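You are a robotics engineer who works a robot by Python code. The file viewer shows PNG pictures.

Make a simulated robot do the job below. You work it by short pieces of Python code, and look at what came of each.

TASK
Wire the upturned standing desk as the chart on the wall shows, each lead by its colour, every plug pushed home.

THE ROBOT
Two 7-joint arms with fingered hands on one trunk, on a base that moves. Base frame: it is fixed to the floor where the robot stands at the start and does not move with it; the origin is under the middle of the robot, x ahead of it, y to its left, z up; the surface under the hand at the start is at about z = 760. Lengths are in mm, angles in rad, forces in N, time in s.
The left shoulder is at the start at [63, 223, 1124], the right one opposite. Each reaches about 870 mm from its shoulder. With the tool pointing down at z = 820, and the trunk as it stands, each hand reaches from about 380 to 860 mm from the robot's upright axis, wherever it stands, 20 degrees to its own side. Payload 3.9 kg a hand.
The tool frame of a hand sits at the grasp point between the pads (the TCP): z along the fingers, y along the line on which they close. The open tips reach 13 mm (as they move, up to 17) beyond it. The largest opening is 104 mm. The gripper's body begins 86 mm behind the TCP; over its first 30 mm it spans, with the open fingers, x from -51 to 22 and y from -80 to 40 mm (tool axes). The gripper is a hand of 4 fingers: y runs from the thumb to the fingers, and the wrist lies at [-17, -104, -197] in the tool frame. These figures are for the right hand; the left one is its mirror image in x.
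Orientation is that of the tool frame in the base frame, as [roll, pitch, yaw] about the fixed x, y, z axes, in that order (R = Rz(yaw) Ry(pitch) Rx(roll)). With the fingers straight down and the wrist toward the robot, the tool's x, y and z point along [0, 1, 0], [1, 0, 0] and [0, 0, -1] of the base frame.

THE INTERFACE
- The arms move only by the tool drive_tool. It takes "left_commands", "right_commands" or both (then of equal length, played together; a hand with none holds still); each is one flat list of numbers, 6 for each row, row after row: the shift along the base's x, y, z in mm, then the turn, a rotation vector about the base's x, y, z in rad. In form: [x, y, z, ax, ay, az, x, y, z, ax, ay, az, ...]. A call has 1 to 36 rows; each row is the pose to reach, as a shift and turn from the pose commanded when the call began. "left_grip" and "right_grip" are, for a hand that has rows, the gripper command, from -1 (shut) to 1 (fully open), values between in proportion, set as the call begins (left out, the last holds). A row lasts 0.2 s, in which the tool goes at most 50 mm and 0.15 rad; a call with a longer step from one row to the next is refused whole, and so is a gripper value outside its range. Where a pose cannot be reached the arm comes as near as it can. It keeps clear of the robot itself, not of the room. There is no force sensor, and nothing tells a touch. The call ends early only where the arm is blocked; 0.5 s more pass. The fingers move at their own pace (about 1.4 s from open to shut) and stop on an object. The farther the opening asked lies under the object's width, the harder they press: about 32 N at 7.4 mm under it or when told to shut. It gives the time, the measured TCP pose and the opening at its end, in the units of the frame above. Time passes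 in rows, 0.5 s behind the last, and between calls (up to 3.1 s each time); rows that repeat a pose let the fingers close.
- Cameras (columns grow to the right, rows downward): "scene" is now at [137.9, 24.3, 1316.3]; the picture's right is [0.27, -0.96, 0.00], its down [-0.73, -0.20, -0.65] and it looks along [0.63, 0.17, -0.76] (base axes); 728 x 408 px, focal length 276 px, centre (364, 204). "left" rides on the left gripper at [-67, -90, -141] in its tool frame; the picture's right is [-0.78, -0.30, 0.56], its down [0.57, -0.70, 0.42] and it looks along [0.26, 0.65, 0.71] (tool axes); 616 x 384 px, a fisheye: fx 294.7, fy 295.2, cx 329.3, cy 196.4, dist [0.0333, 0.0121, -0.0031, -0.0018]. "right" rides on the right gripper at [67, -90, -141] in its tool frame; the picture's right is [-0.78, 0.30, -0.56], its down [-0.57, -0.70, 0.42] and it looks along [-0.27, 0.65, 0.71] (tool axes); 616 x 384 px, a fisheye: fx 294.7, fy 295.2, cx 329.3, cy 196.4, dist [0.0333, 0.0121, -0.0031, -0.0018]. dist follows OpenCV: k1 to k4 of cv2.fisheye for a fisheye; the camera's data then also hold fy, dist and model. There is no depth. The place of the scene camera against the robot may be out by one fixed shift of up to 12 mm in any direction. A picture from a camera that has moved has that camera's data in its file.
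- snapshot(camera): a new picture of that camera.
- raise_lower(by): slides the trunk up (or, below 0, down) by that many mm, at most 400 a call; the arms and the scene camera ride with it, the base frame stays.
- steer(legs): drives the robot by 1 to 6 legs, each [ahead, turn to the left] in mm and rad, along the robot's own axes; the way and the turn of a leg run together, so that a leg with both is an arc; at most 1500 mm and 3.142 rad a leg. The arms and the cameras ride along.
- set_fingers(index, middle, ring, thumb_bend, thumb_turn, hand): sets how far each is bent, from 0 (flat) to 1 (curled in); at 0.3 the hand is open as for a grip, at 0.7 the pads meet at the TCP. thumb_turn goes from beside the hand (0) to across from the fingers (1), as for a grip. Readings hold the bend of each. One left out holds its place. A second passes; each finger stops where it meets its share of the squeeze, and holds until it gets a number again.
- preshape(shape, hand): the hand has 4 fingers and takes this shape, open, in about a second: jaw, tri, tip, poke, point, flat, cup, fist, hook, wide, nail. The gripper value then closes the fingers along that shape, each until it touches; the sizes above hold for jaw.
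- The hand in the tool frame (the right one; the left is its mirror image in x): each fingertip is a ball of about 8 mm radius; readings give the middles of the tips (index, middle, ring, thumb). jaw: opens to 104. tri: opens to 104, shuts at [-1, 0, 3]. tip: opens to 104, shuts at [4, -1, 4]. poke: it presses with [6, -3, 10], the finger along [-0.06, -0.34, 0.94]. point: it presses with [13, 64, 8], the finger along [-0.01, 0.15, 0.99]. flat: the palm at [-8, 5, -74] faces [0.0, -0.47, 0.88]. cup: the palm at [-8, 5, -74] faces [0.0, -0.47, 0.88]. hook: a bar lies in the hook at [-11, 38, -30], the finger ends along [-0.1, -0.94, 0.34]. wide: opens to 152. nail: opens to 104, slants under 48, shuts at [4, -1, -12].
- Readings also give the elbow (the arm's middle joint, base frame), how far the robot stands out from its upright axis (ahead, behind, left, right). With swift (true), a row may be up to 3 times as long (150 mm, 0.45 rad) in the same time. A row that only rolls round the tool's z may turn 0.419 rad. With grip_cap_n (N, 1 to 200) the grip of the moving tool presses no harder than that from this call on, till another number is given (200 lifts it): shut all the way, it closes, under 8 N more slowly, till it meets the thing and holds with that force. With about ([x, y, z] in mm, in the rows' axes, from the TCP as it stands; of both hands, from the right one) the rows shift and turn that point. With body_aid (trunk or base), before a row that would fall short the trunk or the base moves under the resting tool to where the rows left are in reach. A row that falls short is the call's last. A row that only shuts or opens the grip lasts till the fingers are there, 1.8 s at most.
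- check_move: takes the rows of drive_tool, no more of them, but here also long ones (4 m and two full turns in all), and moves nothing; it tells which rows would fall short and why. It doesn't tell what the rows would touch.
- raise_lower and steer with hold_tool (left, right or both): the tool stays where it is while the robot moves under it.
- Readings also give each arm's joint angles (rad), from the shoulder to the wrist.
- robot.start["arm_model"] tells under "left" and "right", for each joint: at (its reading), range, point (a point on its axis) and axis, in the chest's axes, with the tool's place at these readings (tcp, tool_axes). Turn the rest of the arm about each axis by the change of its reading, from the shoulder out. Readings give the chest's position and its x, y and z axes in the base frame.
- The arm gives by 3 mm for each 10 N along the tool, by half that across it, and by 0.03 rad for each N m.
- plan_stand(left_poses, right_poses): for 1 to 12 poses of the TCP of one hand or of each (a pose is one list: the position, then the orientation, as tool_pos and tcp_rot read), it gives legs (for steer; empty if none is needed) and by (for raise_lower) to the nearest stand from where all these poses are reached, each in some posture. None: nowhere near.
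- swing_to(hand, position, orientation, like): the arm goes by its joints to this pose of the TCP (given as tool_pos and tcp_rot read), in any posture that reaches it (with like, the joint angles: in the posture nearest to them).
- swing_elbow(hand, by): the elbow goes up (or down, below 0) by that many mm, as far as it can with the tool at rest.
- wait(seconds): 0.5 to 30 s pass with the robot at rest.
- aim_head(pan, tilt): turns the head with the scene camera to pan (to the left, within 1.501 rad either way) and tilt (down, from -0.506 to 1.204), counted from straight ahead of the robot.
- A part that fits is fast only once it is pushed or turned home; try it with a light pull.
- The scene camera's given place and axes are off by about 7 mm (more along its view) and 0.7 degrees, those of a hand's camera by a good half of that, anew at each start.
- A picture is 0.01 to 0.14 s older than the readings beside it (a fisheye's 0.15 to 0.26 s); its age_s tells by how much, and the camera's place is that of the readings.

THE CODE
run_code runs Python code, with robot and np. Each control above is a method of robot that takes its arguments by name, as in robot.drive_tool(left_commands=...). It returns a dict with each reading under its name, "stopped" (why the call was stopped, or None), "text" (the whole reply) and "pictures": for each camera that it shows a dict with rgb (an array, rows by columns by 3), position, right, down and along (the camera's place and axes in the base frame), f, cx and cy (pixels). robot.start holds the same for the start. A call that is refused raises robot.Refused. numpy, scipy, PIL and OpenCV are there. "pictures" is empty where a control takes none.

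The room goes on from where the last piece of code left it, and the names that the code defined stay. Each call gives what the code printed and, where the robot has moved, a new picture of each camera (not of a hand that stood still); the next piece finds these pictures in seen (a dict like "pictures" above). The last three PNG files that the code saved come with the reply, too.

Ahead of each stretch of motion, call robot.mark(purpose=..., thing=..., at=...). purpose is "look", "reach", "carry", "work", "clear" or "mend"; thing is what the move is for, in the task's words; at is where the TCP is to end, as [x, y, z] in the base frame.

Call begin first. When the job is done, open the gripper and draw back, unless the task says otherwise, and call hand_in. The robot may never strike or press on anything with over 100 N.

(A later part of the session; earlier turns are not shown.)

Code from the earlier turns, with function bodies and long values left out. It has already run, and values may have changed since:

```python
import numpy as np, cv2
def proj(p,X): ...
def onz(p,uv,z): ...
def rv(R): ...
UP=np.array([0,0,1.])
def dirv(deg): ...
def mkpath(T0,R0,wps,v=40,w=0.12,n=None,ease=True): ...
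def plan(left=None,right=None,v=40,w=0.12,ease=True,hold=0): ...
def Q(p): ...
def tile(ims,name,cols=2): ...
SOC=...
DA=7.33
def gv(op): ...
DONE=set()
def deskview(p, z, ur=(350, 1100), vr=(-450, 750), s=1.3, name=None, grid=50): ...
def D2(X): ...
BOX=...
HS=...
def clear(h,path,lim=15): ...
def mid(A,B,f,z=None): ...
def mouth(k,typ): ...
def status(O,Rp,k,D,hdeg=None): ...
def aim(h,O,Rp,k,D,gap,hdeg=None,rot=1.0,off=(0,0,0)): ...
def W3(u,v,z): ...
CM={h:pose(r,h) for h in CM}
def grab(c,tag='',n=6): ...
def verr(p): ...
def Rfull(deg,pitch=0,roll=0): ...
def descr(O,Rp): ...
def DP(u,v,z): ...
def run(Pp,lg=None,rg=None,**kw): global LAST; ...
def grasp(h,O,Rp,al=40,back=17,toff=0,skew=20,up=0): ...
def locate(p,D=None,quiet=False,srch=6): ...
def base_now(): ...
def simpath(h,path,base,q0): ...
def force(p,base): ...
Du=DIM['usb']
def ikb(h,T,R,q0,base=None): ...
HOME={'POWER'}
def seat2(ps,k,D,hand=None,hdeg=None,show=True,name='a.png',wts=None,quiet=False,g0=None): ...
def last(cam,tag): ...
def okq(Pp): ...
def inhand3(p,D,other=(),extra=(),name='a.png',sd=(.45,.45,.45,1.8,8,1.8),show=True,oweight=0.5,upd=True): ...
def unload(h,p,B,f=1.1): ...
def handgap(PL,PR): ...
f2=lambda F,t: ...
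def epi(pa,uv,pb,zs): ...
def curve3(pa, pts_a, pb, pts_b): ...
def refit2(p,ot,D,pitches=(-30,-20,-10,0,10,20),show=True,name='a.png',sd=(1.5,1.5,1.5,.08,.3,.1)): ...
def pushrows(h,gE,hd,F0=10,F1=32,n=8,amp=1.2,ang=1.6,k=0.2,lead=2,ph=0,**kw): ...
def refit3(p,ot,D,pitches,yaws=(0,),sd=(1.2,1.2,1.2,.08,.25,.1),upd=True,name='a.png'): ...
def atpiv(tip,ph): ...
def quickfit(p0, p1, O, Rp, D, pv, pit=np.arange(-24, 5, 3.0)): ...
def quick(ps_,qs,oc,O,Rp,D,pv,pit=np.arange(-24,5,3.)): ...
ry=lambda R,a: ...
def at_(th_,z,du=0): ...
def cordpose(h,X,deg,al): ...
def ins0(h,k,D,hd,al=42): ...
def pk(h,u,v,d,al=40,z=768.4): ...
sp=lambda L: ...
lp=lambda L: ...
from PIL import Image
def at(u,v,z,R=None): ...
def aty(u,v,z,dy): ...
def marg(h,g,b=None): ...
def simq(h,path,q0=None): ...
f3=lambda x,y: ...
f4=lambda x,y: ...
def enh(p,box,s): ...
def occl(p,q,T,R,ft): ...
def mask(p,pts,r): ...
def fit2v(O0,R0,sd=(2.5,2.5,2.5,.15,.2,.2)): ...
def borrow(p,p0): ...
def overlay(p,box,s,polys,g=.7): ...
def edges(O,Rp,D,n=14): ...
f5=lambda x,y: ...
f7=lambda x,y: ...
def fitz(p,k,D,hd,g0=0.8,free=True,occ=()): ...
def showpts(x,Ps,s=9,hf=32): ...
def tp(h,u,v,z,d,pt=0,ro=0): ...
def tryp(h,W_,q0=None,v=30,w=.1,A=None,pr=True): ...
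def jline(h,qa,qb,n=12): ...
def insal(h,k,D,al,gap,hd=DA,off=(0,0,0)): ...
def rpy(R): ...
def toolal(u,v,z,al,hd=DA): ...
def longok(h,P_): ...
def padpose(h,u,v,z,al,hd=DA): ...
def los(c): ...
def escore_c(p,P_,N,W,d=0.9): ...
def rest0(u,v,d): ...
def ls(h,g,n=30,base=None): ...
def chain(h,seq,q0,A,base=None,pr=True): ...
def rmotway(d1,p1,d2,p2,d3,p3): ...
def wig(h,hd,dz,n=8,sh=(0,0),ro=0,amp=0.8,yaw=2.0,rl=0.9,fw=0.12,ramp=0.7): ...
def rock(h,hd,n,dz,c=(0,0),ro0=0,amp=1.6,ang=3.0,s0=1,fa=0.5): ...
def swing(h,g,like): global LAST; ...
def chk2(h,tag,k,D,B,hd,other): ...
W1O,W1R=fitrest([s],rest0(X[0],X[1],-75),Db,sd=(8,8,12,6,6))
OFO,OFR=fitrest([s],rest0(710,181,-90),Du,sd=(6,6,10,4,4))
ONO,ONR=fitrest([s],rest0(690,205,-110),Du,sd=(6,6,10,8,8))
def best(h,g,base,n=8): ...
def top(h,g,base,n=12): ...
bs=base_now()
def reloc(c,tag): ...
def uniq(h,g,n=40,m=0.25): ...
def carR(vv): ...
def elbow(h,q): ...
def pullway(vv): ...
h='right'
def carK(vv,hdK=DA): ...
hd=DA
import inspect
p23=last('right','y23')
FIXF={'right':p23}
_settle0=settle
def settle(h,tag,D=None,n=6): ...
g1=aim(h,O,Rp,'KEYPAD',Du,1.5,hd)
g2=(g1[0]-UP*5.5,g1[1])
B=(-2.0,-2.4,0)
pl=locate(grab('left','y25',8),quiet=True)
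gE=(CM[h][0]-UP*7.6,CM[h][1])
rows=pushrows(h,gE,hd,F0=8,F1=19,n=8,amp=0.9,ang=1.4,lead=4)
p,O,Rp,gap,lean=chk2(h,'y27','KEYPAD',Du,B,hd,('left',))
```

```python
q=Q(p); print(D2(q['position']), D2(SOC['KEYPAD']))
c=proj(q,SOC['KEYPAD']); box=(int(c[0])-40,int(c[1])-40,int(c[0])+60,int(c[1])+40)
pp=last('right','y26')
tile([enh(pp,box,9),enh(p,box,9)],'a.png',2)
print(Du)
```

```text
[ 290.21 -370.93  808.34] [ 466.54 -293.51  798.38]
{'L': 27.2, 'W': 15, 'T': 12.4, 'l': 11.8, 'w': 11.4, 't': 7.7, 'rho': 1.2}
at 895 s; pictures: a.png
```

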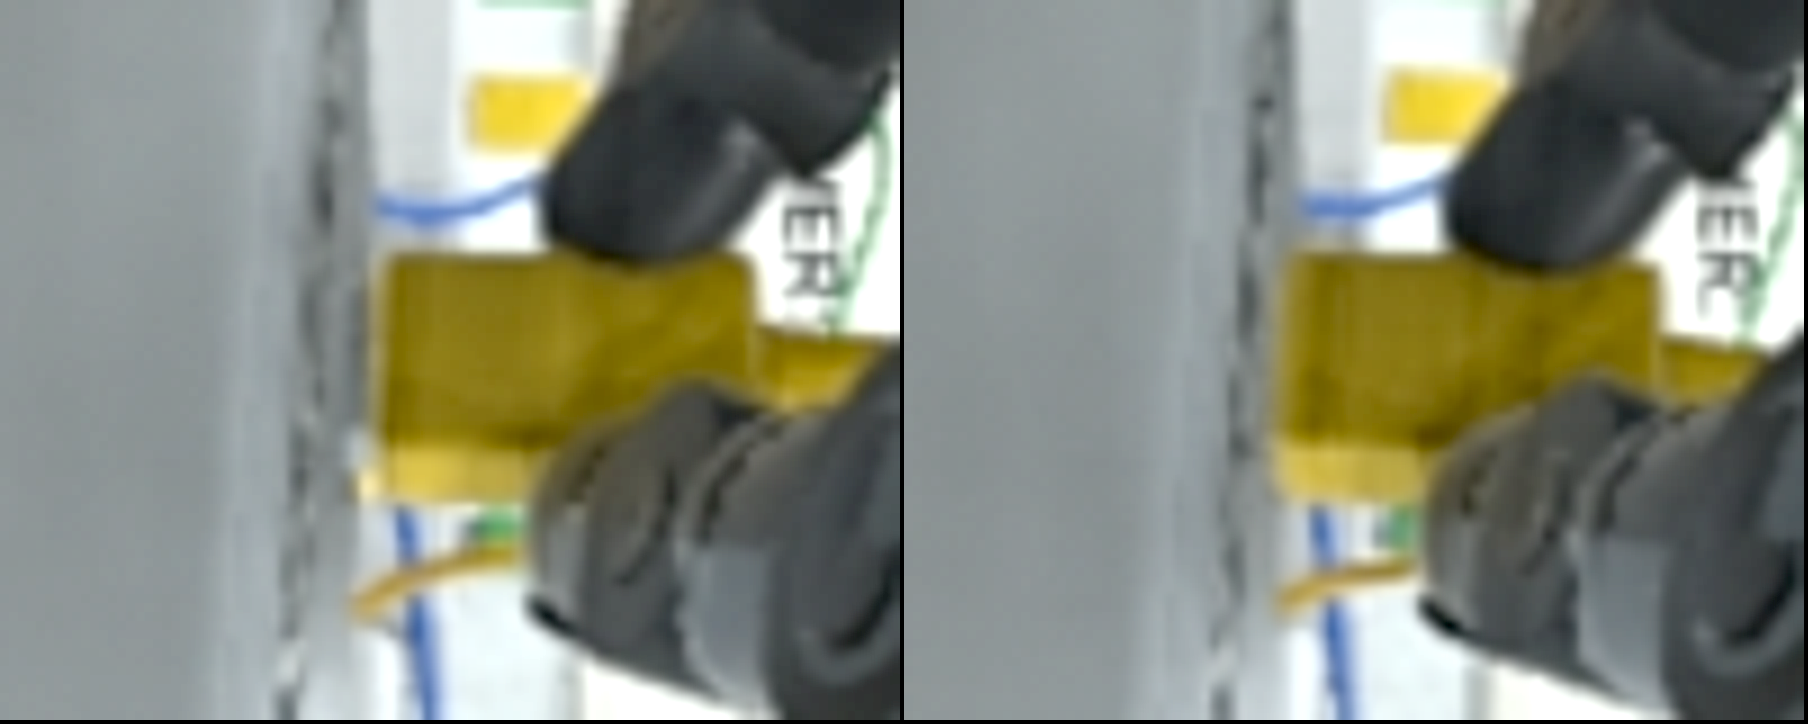

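```python
run({h:rock(h,hd,2,0.5,c=(-0.3,0.4),ro0=-1.0,amp=1.0,ang=2.0,s0=1)})
LAST=robot.wait(seconds=0.5)
p,O,Rp,gap,lean=chk2(h,'y28','KEYPAD',Du,B,hd,('left',))
q=Q(p);c=proj(q,SOC['KEYPAD']); box=(int(c[0])-40,int(c[1])-40,int(c[0])+60,int(c[1])+40)
tile([enh(last('right','y27'),box,9),enh(p,box,9)],'b.png',2)
```

```text
right pos [ 497.2 -232.   818. ] err [-0.2   0.03  4.82] rot err mrad [ 3. -8. -1.] open 9.2 idx [ 8.2 12.   3.4] thumb [  0.2 -13.    2.1] elbow [18.6, -266.9, 1017.5] q [-0.138, 1.011, -0.136, 1.81, 2.32, -0.955, -2.532] chest z 1177.5
vis-cmd (u,v,z) [-1.94 -2.66  6.29] rot mrad [ 2.2 -8.7 -0.4]
give [ 0.06 -0.26  6.29] force on hand (u,v,z) [ 9. -1. 37.]
pads [array([-4.2, 11.3, 16.1]), array([ -4.8, -15. ,  16.2])]
KEYPAD y28 GAP 0.41 offset [ 0.07 -0.2 ] lean [1.61 0.76 0.86] score 65
[array([-15.3, -12.2,   4.4]), array([-16.1,  14.1,   5.4])] lean fwd/left [ 0.5 -1.7]
at 897 s; pictures: scene, a.png, b.png
```

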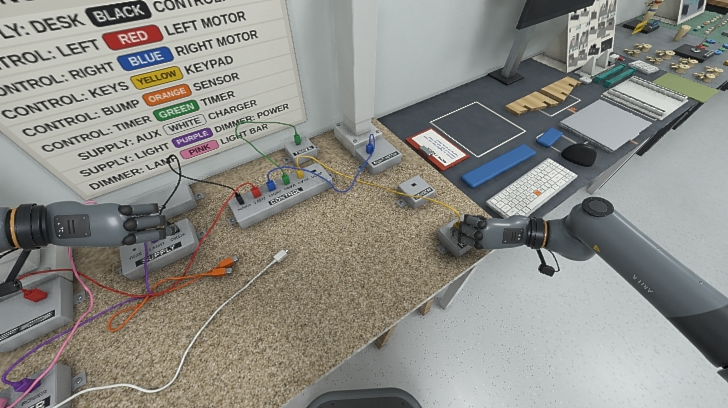

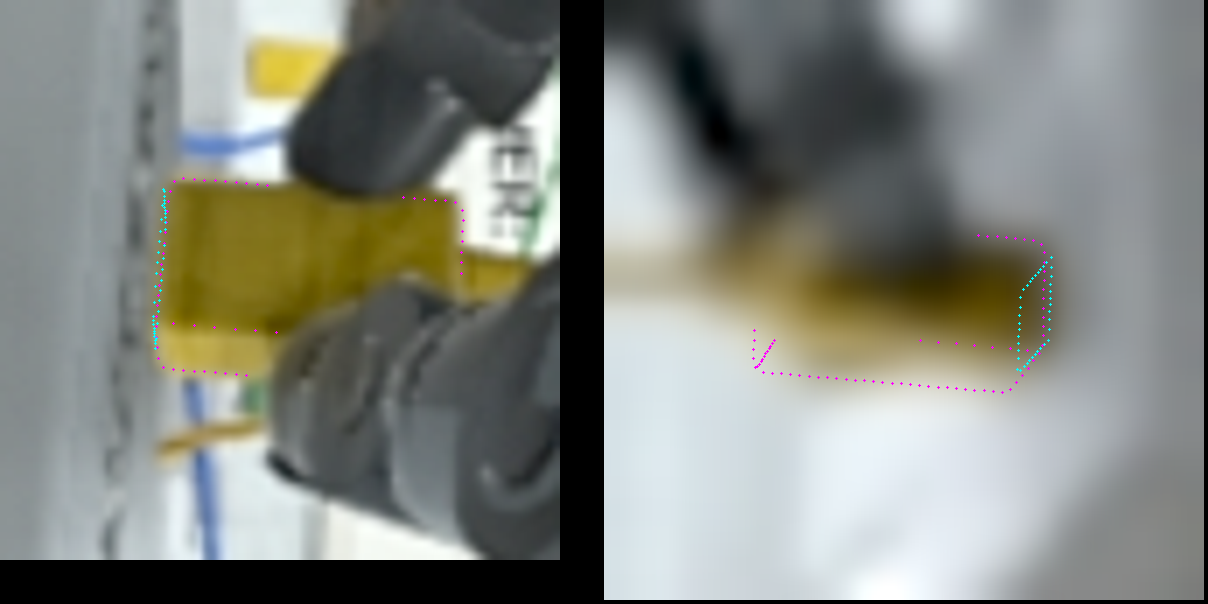

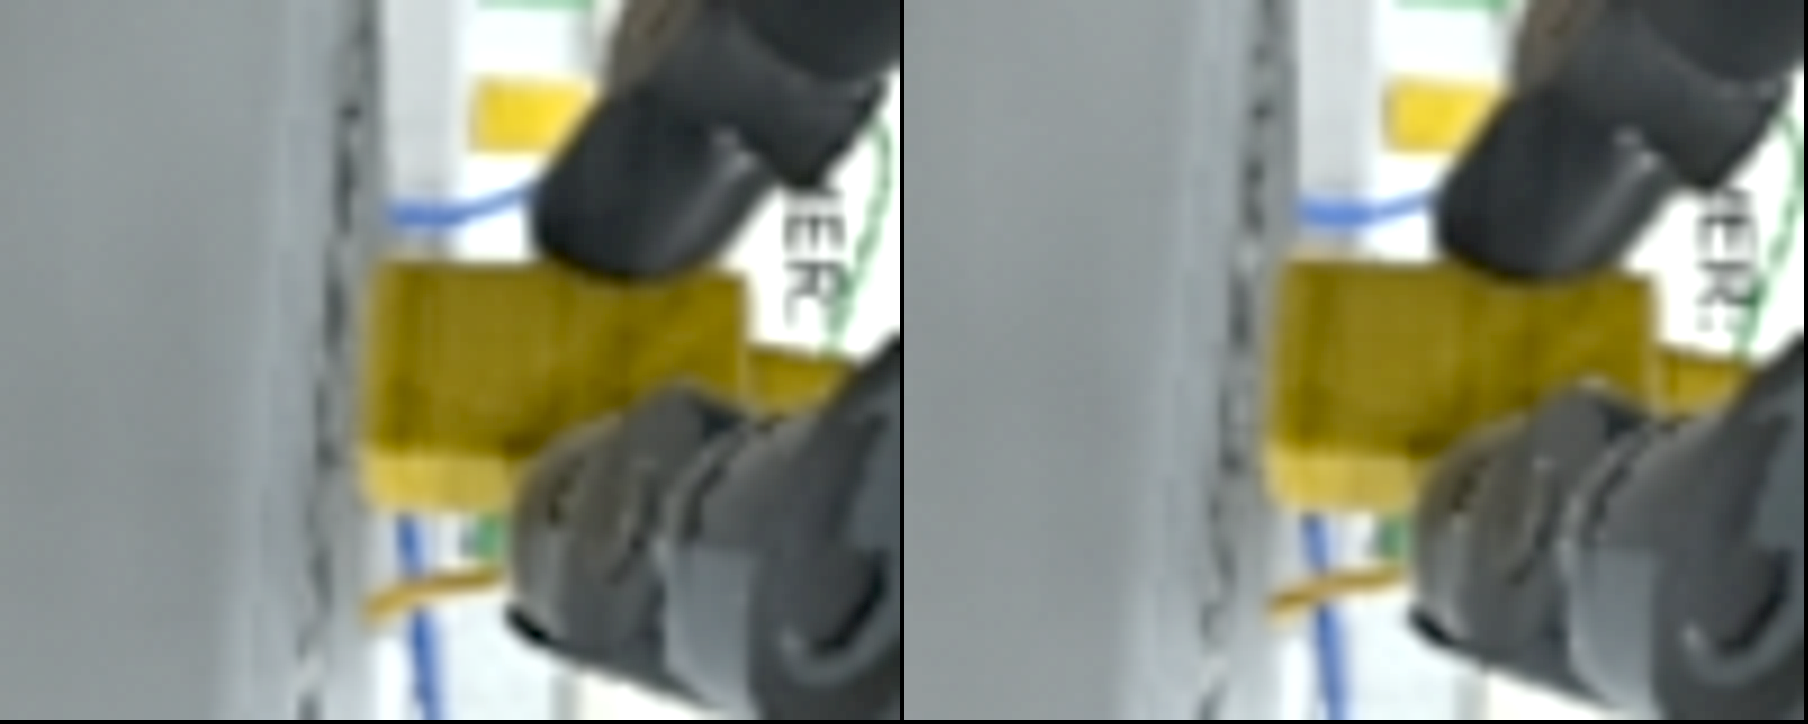

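```python
print(bs, base_now()); bs=base_now()
descr(OFO,OFR); descr(ONO,ONR); descr(W1O,W1R)
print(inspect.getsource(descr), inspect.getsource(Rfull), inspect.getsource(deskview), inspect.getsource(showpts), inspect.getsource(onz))
print(HS, BOX)
pl=locate(grab('left','o1',8))
Image.fromarray(pl['rgb']).resize((1848,1152),Image.BICUBIC).save('a.png')
```

```text
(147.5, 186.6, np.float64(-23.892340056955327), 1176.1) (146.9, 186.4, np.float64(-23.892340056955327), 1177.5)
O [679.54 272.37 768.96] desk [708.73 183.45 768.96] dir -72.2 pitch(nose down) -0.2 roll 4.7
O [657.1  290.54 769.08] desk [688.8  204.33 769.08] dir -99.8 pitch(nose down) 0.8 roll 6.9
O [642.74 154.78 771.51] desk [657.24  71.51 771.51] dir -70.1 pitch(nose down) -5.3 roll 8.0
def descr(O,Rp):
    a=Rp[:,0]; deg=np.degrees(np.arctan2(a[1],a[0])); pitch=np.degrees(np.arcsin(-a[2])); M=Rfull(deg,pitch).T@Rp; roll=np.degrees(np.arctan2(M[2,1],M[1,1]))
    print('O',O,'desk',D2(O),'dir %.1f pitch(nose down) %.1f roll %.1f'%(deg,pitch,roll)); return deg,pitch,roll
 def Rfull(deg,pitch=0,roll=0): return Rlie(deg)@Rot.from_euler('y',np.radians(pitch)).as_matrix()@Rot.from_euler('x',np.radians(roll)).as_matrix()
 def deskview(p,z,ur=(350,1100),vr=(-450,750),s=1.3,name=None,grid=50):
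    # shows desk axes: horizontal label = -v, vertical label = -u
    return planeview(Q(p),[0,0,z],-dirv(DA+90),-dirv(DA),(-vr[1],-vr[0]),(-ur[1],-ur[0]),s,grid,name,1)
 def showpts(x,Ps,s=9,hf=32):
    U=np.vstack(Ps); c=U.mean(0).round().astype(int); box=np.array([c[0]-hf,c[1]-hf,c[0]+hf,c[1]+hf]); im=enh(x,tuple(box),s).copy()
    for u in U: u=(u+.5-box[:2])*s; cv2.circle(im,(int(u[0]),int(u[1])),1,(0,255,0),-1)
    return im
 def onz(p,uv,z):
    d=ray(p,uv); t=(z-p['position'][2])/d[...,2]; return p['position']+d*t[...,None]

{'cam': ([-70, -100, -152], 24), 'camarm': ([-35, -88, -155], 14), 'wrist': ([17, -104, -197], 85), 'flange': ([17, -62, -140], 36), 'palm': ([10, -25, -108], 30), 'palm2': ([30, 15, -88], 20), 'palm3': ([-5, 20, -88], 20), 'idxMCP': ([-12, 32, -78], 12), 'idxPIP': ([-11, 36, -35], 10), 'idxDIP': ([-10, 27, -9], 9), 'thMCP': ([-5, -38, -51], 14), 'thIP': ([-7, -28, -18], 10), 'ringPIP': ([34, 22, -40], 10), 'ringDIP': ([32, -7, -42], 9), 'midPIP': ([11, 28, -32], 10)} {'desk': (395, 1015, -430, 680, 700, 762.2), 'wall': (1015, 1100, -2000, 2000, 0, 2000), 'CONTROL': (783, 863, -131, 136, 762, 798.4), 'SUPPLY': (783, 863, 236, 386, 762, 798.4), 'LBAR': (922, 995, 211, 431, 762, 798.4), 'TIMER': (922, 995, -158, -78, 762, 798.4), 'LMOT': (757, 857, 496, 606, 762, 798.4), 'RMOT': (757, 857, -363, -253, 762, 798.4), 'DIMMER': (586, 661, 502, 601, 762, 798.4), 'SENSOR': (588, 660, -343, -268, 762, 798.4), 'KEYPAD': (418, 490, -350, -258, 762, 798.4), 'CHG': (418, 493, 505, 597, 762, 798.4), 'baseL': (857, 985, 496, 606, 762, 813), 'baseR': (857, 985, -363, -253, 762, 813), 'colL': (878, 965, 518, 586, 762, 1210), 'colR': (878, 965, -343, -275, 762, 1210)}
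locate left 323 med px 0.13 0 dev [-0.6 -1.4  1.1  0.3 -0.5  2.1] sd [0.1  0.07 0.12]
at 897 s; pictures: a.png
```

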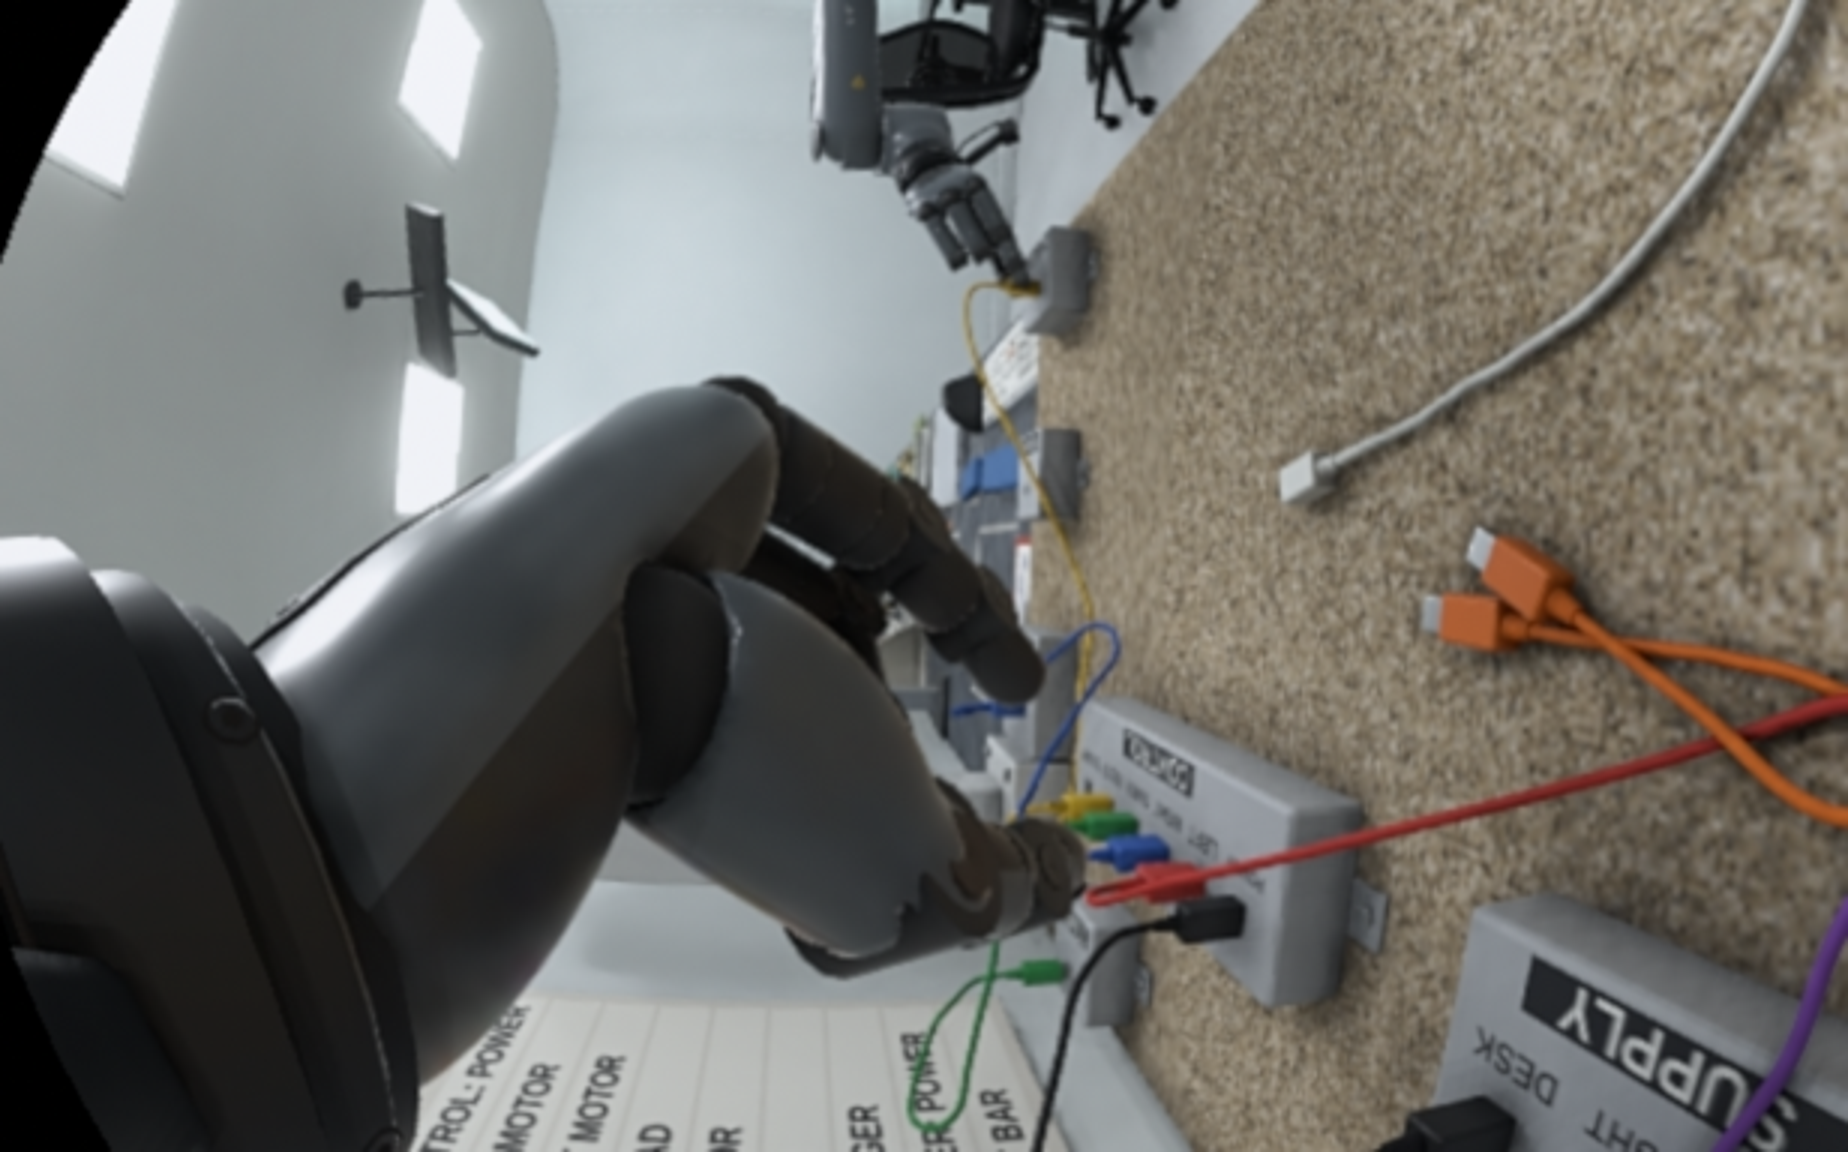

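```python
ps=grab('scene','o1',12); ps=locate(ps)
Image.fromarray(enh(ps,(0,190,300,408),6)).save('a.png')
im=deskview(ps,766,(560,900),(100,620),3.2,'b.png')
```

```text
locate scene 439 med px 0.07 0 dev [-0.8  2.9  0.4  2.1  0.6  1.1] sd [0.36 0.32 0.24]
at 897 s; pictures: a.png, b.png
```

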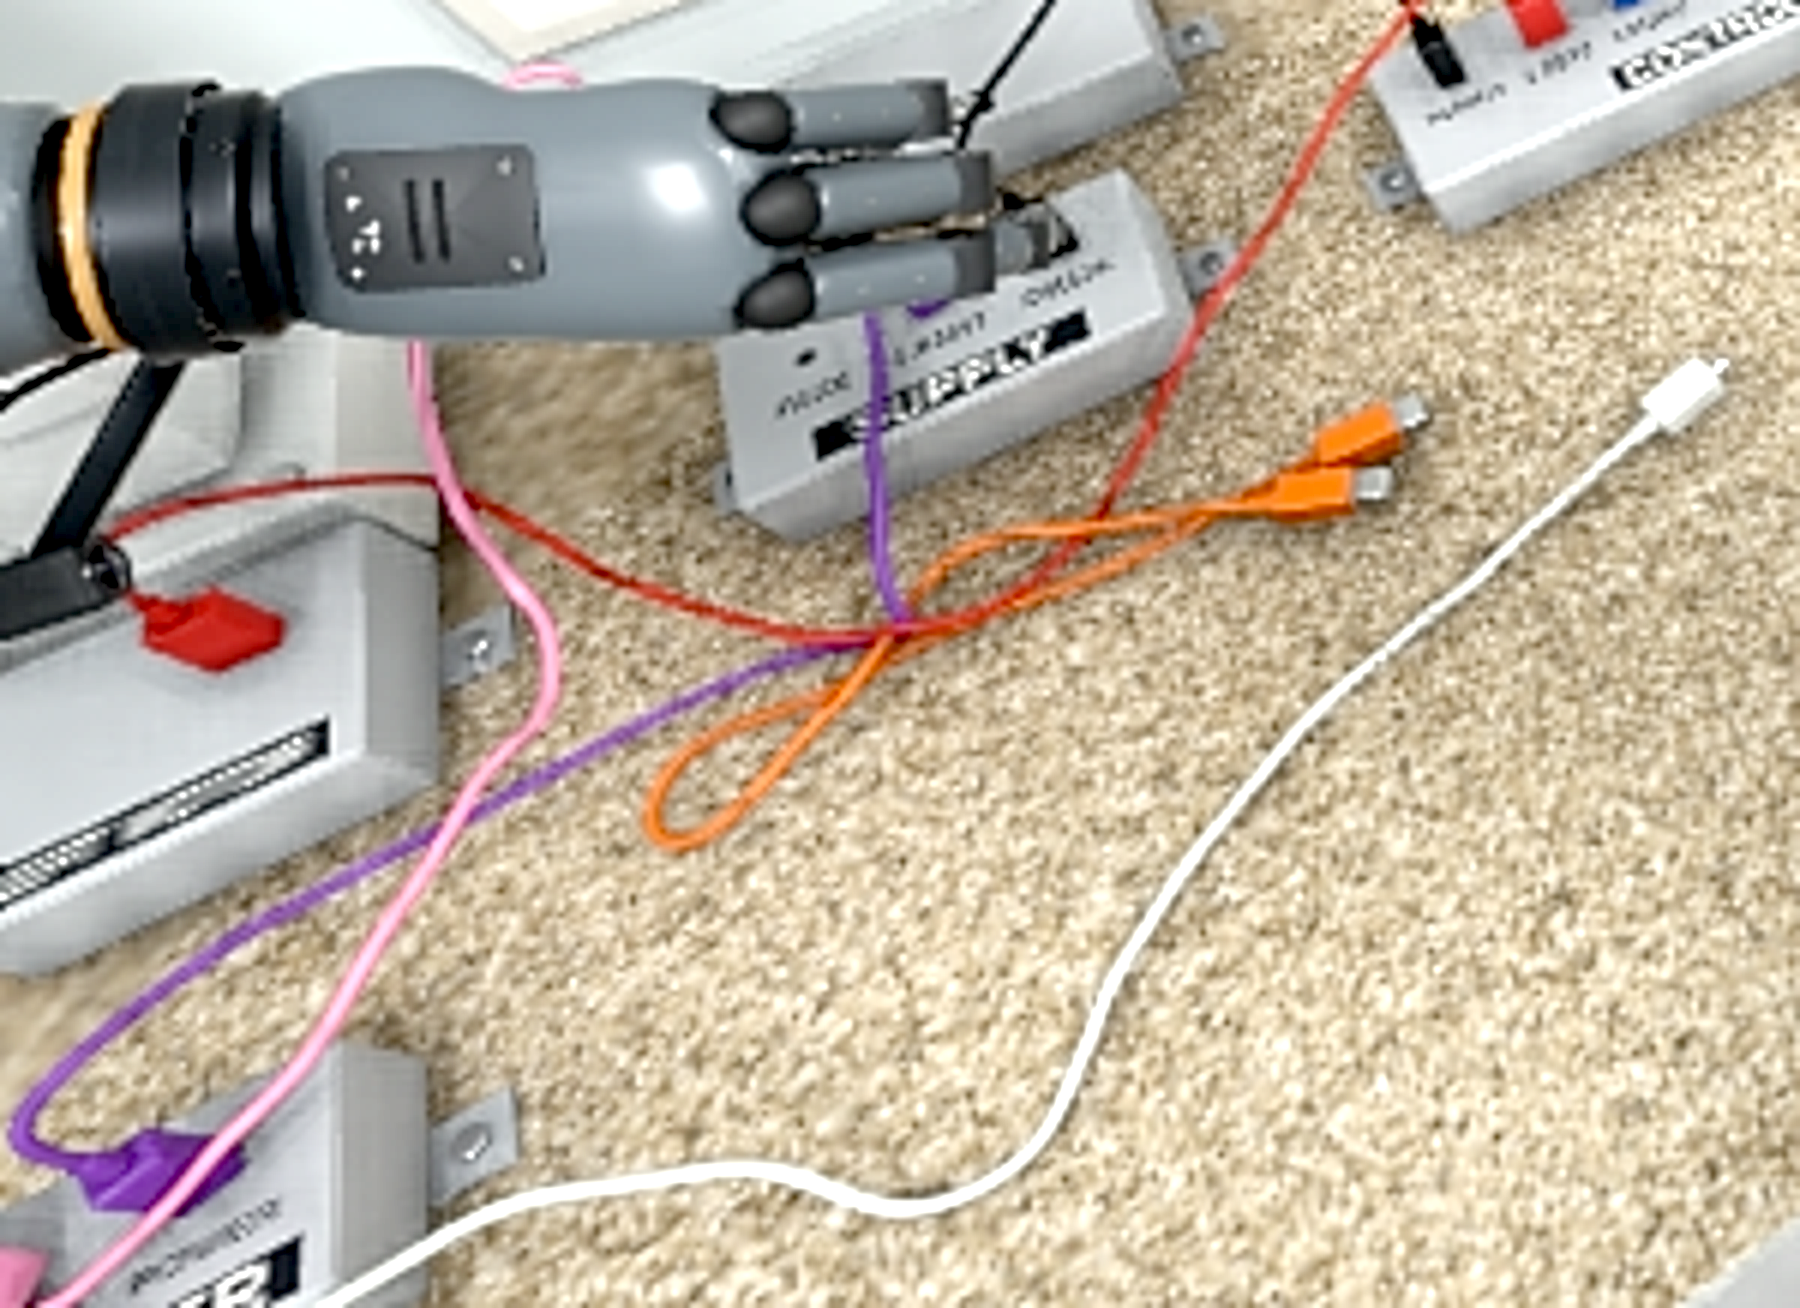

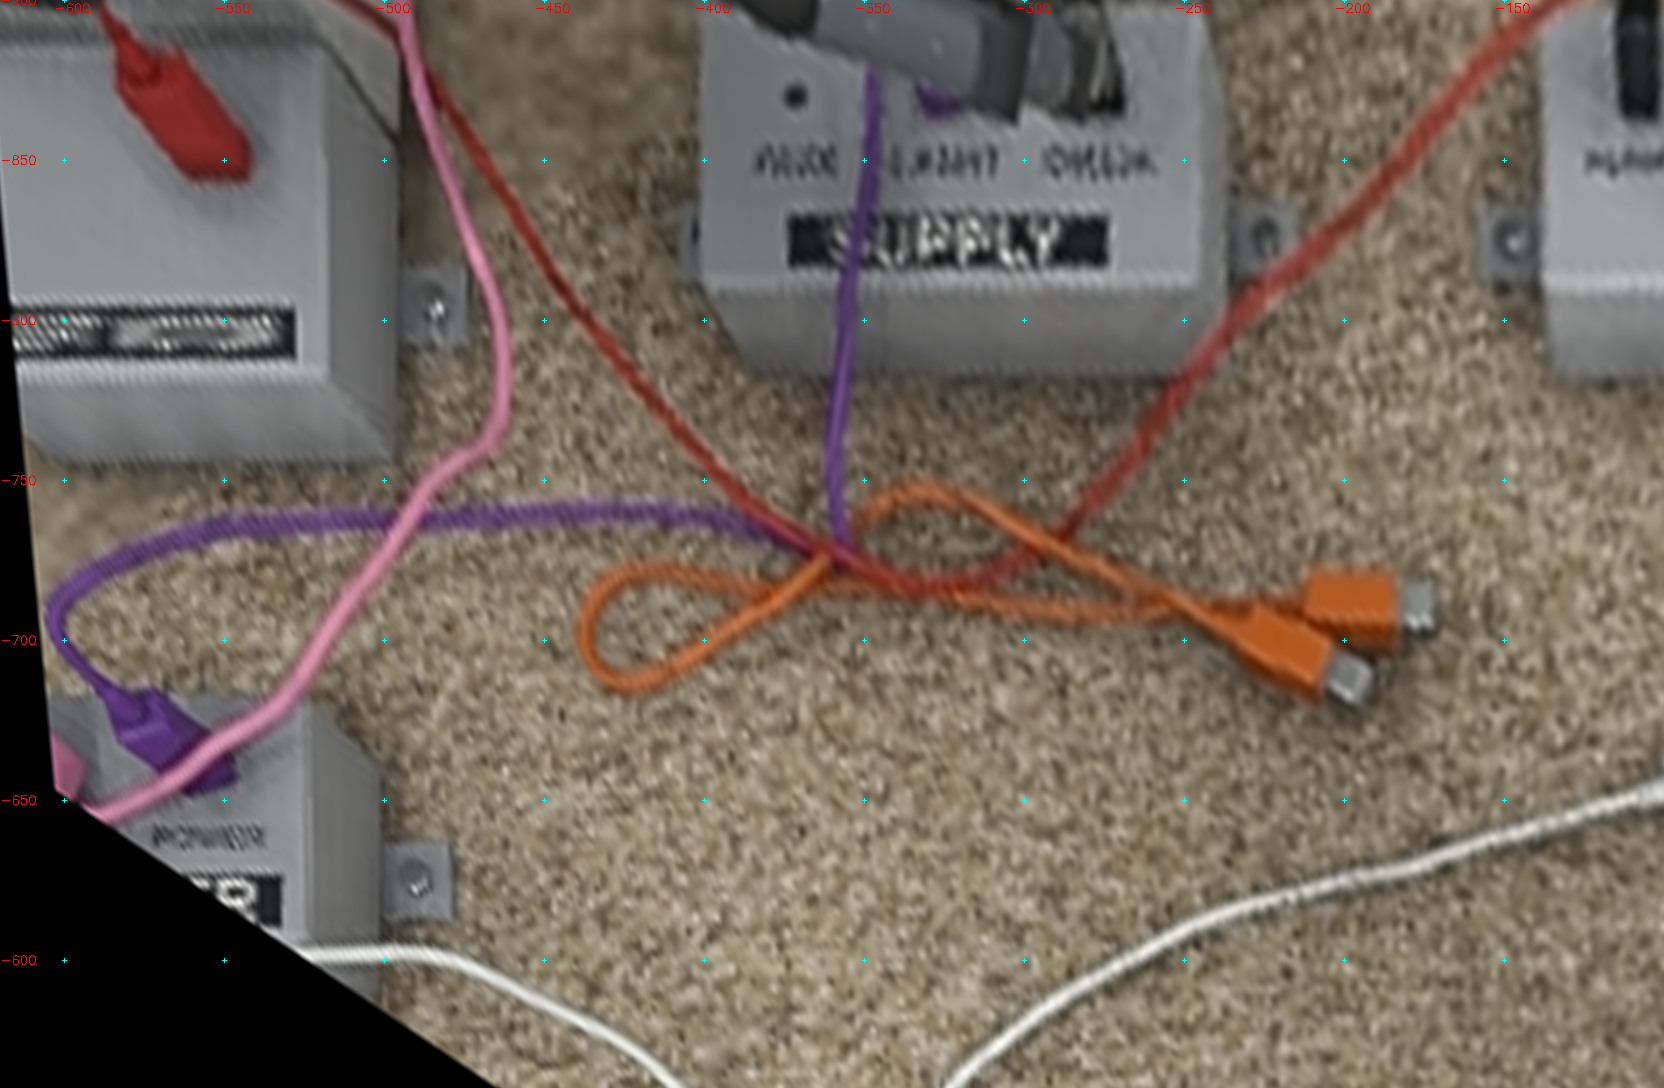

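```python
h='right'
aF=OFR[:,0]*[1,1,0]; aF/=np.linalg.norm(aF)
def revg(b,up=0,al=42,d=107.8,toff=3.0,O_=None): 
    O_=OFO if O_ is None else O_
    return grasp(h,O_+dirv(d)*b,Rfull(d),al,0,toff,14,up)
gH=revg(-8,26)
print(D2(gH[0])); clear(h,[revg(10)],25); print(handgap([CM['left']],[gH]))
for k in ('cam','wrist'):
    c=np.array(HS[k][0],float)*[-1,1,1]; print(k,D2(revg(10)[0]+revg(10)[1]@c))
gU=unload(h,p,B,0.95); gB=(gU[0]-dirv(DA)*24+UP*4,gU[1]); gC=(gB[0]+W3(-15,10,70),gB[1])
P0,qC,_,_=tryp(h,[gB,gC],A=gU)
def rp(u,v,z,d,al=42): return grasp(h,DP(u,v,z),Rfull(d),al,0,0,14)
for q0 in uniq(h,gH):
    print(q0.round(2),'elbow',elbow(h,q0),'dq',np.abs(q0-qC).round(1))
    chain(h,[('down',[revg(10)]),('p1',[rp(660,150,800,100)]),('p2',[rp(520,150,800,70)]),('p3',[rp(450,0,800,60)]),('p4',[rp(450,-170,810,60)])],q0,gH)
```

```text
[711.09 170.27 797.95]
clear right [(4.1, ('ringPIP', 'desk'), 0), (10.2, ('idxDIP', 'desk'), 0), (12.0, ('ringDIP', 'desk'), 0), (12.4, ('midPIP', 'desk'), 0), (21.6, ('thIP', 'desk'), 0)]
101
cam [630.35 141.51 944.71]
wrist [621.17  46.65 921.75]
5 fail [] margin 0.42 worst 124 [-0.37  1.17  0.11  2.05  2.44 -0.92 -2.45]
[ 1.33  0.18 -1.83  1.35  0.76 -0.23  1.86] elbow [ 387. -177. 1104.] dq [1.7 1.  1.9 0.7 1.7 0.7 4.3]
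   down 2 fail 0 margin 0.51 95 [ 1.26  0.11 -1.82  1.26  0.71 -0.23  1.85]
   p1 4 fail 0 margin 0.58 101 [ 1.09  0.38 -1.66  1.64  0.4  -0.5   2.  ]
   p2 7 fail 0 margin 0.44 123 [ 0.59  0.47 -1.68  2.07 -0.29 -1.23  2.44]
   p3 8 fail 0 margin 0.17 127 [ 0.46  1.03 -1.67  2.35 -0.5  -1.09  2.62]
   p4 8 fail 0 margin 0.15 152 [ 0.51  1.52 -1.49  2.26 -0.49 -0.51  2.82]
[ 1.2   0.16 -1.57  1.01 -1.39  0.36 -2.55] elbow [ 376. -172. 1072.] dq [1.6 1.  1.7 1.  3.8 1.3 0.1]
   down 2 fail 0 margin 0.41 94 [ 1.15  0.08 -1.58  0.92 -1.39  0.33 -2.59]
   p1 4 fail 0 margin 0.55 101 [ 1.38  0.34 -1.71  1.39 -2.12  0.31 -1.5 ]
   p2 7 fail 4 margin 0.10 122 [ 1.71  0.13 -1.95  2.03 -2.76  1.19  0.08]
   p3 8 fail 8 margin 0.10 127 [ 2.2  -0.29 -2.35  2.3  -2.76  1.27  1.1 ]
   p4 8 fail 8 margin 0.10 156 [ 2.17 -0.3  -2.47  2.41 -2.76  1.35  1.68]
[ 0.73  0.03 -1.1   1.34  0.74 -0.77  0.98] elbow [ 312. -130.  968.] dq [1.1 1.1 1.2 0.7 1.7 0.1 3.4]
   down 2 fail 0 margin 0.38 95 [ 0.71 -0.03 -1.14  1.25  0.71 -0.71  0.98]
   p1 4 fail 0 margin 0.43 101 [ 0.52  0.17 -1.1   1.64  0.46 -0.86  1.2 ]
   p2 7 fail 0 margin 0.49 109 [-0.11  0.25 -1.26  2.02 -0.5  -1.06  1.75]
   p3 8 fail 0 margin 0.19 127 [-0.34  0.68 -1.02  2.33 -0.47 -0.9   1.84]
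   p4 8 fail 0 margin 0.14 152 [-0.28  1.11 -0.64  2.33  0.06 -0.61  1.83]
[ 0.78  0.02 -0.91  1.02 -2.08  0.73 -2.66] elbow [ 324. -133.  980.] dq [1.1 1.2 1.  1.  4.5 1.7 0.2]
   down 2 fail 0 margin 0.31 94 [ 0.75 -0.04 -0.93  0.93 -2.08  0.67 -2.69]
   p1 4 fail 0 margin 0.42 101 [ 0.64  0.22 -0.95  1.41 -2.33  0.77 -2.28]
   p2 7 fail 5 margin 0.10 119 [ 1.7   0.14 -1.95  2.04 -2.76  1.19  0.07]
   p3 8 fail 8 margin 0.10 127 [ 2.2  -0.29 -2.35  2.3  -2.76  1.27  1.1 ]
   p4 8 fail 8 margin 0.10 156 [ 2.17 -0.3  -2.47  2.41 -2.76  1.35  1.68]
at 897 s; pictures: none, as the robot has not moved
```

```python
gH=revg(-8,30)
q3=ikb(h,*gH,np.array([0.73,0.03,-1.1,1.34,0.74,-0.77,0.98]))[0]; q1=ikb(h,*gH,np.array([1.0,0.1,-1.45,1.35,0.75,-0.5,1.4]))[0]
gC=(gB[0]+W3(-10,40,75),gB[1]); P0,qC,_,_=tryp(h,[gB,gC],A=gU)
for qq in (q3,q1):
    J=jline(h,qC,qq); print(qq.round(2),elbow(h,qq)); print(np.array([D2(j[0]) for j in J]).round()); clear(h,J,30); print(handgap([CM['left']]*len(J),J))
    chain(h,[('down',[revg(10)]),('p1',[rp(670,150,800,100)]),('p2',[rp(540,110,840,75)]),('p3',[rp(510,0,900,65)]),('p4',[rp(520,-150,940,65)])],qq,gH)
```

```text
6 fail [] margin 0.37 worst 122 [-0.4   1.18  0.1   2.15  2.41 -0.84 -2.41]
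[ 0.73  0.03 -1.1   1.35  0.74 -0.78  0.99] [ 312. -131.  968.]
[[ 430. -254.  898.]
 [ 442. -257.  865.]
 [ 460. -250.  834.]
 [ 482. -232.  806.]
 [ 508. -204.  784.]
 [ 537. -169.  768.]
 [ 567. -128.  758.]
 [ 597.  -83.  755.]
 [ 626.  -34.  756.]
 [ 653.   16.  763.]
 [ 676.   68.  773.]
 [ 695.  119.  786.]
 [ 711.  170.  802.]]
clear right [(-13.4, ('wrist', 'KEYPAD'), 6), (-8.8, ('thIP', 'desk'), 7), (-3.0, ('ringDIP', 'desk'), 8), (-0.8, ('ringPIP', 'desk'), 8), (1.0, ('thIP', 'KEYPAD'), 3), (3.6, ('idxDIP', 'desk'), 8), (8.0, ('midPIP', 'desk'), 8), (8.8, ('thMCP', 'KEYPAD'), 4)]
101
   down 2 fail 0 margin 0.37 94 [ 0.71 -0.03 -1.14  1.25  0.71 -0.71  0.98]
   p1 4 fail 0 margin 0.42 101 [ 0.54  0.15 -1.1   1.6   0.48 -0.85  1.19]
   p2 7 fail 0 margin 0.35 114 [ 0.03  0.33 -1.17  2.16 -0.23 -1.14  1.61]
   p3 6 fail 2 margin 0.10 171 [-0.15  0.41 -0.91  2.41 -0.17 -1.28  1.48]
   p4 7 fail 7 margin 0.10 205 [-0.12 -0.12 -0.25  2.41  0.17 -1.58  0.74]
[ 1.05  0.18 -1.46  1.38  0.87 -0.52  1.35] [ 353. -178. 1036.]
[[ 430. -254.  898.]
 [ 449. -251.  866.]
 [ 473. -236.  838.]
 [ 501. -211.  816.]
 [ 532. -178.  799.]
 [ 563. -138.  789.]
 [ 594.  -93.  784.]
 [ 622.  -46.  783.]
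 [ 647.    2.  786.]
 [ 668.   49.  789.]
 [ 685.   93.  793.]
 [ 699.  134.  798.]
 [ 711.  170.  802.]]
clear right [(7.1, ('wrist', 'KEYPAD'), 6), (17.7, ('thIP', 'desk'), 6), (23.5, ('ringDIP', 'desk'), 8), (23.5, ('thIP', 'KEYPAD'), 3), (23.5, ('thMCP', 'KEYPAD'), 3), (23.8, ('ringPIP', 'desk'), 9)]
101
   down 2 fail 0 margin 0.50 94 [ 1.    0.1  -1.49  1.28  0.82 -0.47  1.35]
   p1 4 fail 0 margin 0.56 101 [ 0.85  0.31 -1.4   1.62  0.51 -0.65  1.59]
   p2 7 fail 0 margin 0.32 127 [ 0.4   0.53 -1.38  2.19 -0.16 -1.14  2.03]
   p3 6 fail 3 margin 0.10 171 [ 0.14  0.73 -1.07  2.41 -0.09 -1.24  1.88]
   p4 7 fail 7 margin 0.10 202 [-0.1   0.21 -0.3   2.41  0.32 -1.47  1.  ]
at 897 s; pictures: none, as the robot has not moved
```

```python
gC=(gB[0]+W3(5,30,100),gB[1]); P0,qC,_,_=tryp(h,[gB,gC],A=gU)
for (u,v,z) in [(660,90,900),(680,110,880),(640,60,920)]:
    gI=rp(u,v,z,107.8)
    qq=ikb(h,*gI,np.array([1.05,0.18,-1.46,1.38,0.87,-0.52,1.35]))[0]
    J=jline(h,qC,qq); print(qq.round(2),elbow(h,qq)); print(np.array([D2(j[0]) for j in J]).round()[::2].tolist()); clear(h,J,50); print(handgap([CM['left']]*len(J),J))
chain(h,[('hov',[gH]),('down',[revg(10)]),('p1',[rp(670,150,800,108)]),('p2',[rp(540,110,840,110)]),('p3',[rp(510,0,880,115)]),('p4',[rp(510,-130,920,120)]),('lay',[rp(560,-80,775,120)])],qq,gI)
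```

```text
6 fail [] margin 0.37 worst 125 [-0.34  1.22  0.12  2.14  2.43 -0.83 -2.35]
[ 1.11  0.6  -1.36  1.87  0.98 -0.64  1.37] [ 304. -279. 1089.]
[[445.0, -264.0, 923.0], [481.0, -230.0, 888.0], [525.0, -178.0, 873.0], [569.0, -114.0, 873.0], [609.0, -45.0, 883.0], [639.0, 24.0, 894.0], [661.0, 85.0, 900.0]]
clear right []
135
[ 1.11  0.49 -1.38  1.75  0.97 -0.62  1.36] [ 323. -255. 1077.]
[[445.0, -264.0, 923.0], [483.0, -235.0, 883.0], [532.0, -182.0, 862.0], [581.0, -114.0, 859.0], [625.0, -37.0, 867.0], [658.0, 39.0, 876.0], [681.0, 105.0, 880.0]]
clear right []
119
[ 1.11  0.73 -1.34  1.99  1.05 -0.65  1.34] [ 279. -304. 1107.]
[[445.0, -264.0, 923.0], [480.0, -226.0, 894.0], [519.0, -176.0, 884.0], [557.0, -118.0, 888.0], [592.0, -56.0, 900.0], [620.0, 3.0, 912.0], [641.0, 55.0, 920.0]]
clear right []
166
   hov 8 fail 0 margin 0.57 125 [ 1.05  0.18 -1.47  1.38  0.87 -0.51  1.35]
   down 2 fail 0 margin 0.50 94 [ 1.01  0.1  -1.49  1.28  0.82 -0.47  1.36]
   p1 4 fail 0 margin 0.56 101 [ 0.97  0.33 -1.46  1.58  0.76 -0.54  1.41]
   p2 7 fail 0 margin 0.36 127 [ 0.81  0.73 -1.45  2.15  0.56 -0.66  1.51]
   p3 6 fail 0 margin 0.20 168 [ 1.08  1.16 -1.54  2.31  1.14 -0.41  1.1 ]
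   p4 7 fail 0 margin 0.20 186 [ 1.16  1.36 -1.35  2.1   2.16 -0.66  0.15]
   lay 7 fail 0 margin 0.44 64 [ 1.04  0.94 -1.5   1.76  1.97 -0.48  0.12]
at 897 s; pictures: none, as the robot has not moved
```

```python
BOX['yarch']=(460,545,-302,-272,798,885)
gC=(gB[0]+W3(0,40,115),gB[1]); gI=rp(660,90,900,107.8)
Pm=mkpath(gU[0],gU[1],[gB],11,.13,ease=False)+mkpath(*gB,[(gB[0]+W3(-8,10,50),gB[1]),gC],32,.13)
qC=simpath(h,Pm,base_now(),np.array(LAST['right_joint angles']))[0]
qI=ikb(h,*gI,np.array([1.11,0.6,-1.36,1.87,0.98,-0.64,1.37]))[0]
J=jline(h,qC,qI,20); clear(h,J,40); del BOX['yarch']
P0=[gU,gU]+Pm; print(okq({h:P0}))
robot.mark(purpose='clear',thing='let go of the yellow plug in KEYPAD',at=[float(x) for x in gC[0]])
run(plan(right=[gU],v=6,ease=False)); run({h:P0},rg=gv(30)); DONE.add('KEYPAD'); HOME.add('KEYPAD'); FIXF.clear()
p=settle(h,'k1'); pl=locate(grab('left','k1',8),quiet=True)
r_=seat2([p,pl],'KEYPAD',Du,None,DA)
```

```text
clear right [(19.2, ('thIP', 'yarch'), 3), (25.4, ('wrist', 'yarch'), 10), (27.1, ('thMCP', 'yarch'), 5)]
True
right pos [ 498.4 -232.3  821.3] err [ 0.91 -0.04  2.14] rot err mrad [ 4. -2.  2.] open 9.1 idx [ 8.2 12.   3.4] thumb [  0.2 -13.    2.1] elbow [20.4, -268.4, 1019.0] q [-0.141, 1.016, -0.131, 1.82, 2.318, -0.953, -2.522] chest z 1175.0
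right pos [ 468.4 -195.4  938.3] err [-0.18  0.25  0.14] rot err mrad [ 0.  2. -1.] open 32.3 idx [ 8.4 23.2  3.8] thumb [ -0.7 -24.8   1.9] elbow [-33.4, -274.3, 1080.1] q [-0.405, 1.19, 0.206, 2.217, 2.388, -0.838, -2.272] chest z 1174.7
locate right 0 med px 0.0 0 dev [0. 0. 0. 0. 0. 0.] sd [1.2 1.2 1.2]
vis-cmd (u,v,z) [-1.73  1.25  3.61] rot mrad [ 3.9 -0.9  0. ]
KEYPAD k1 GAP 4.10 offset [-0.03  0.21] lean [-7.32  3.46 -0.88] score 60
at 902 s; pictures: scene, right, a.png
```

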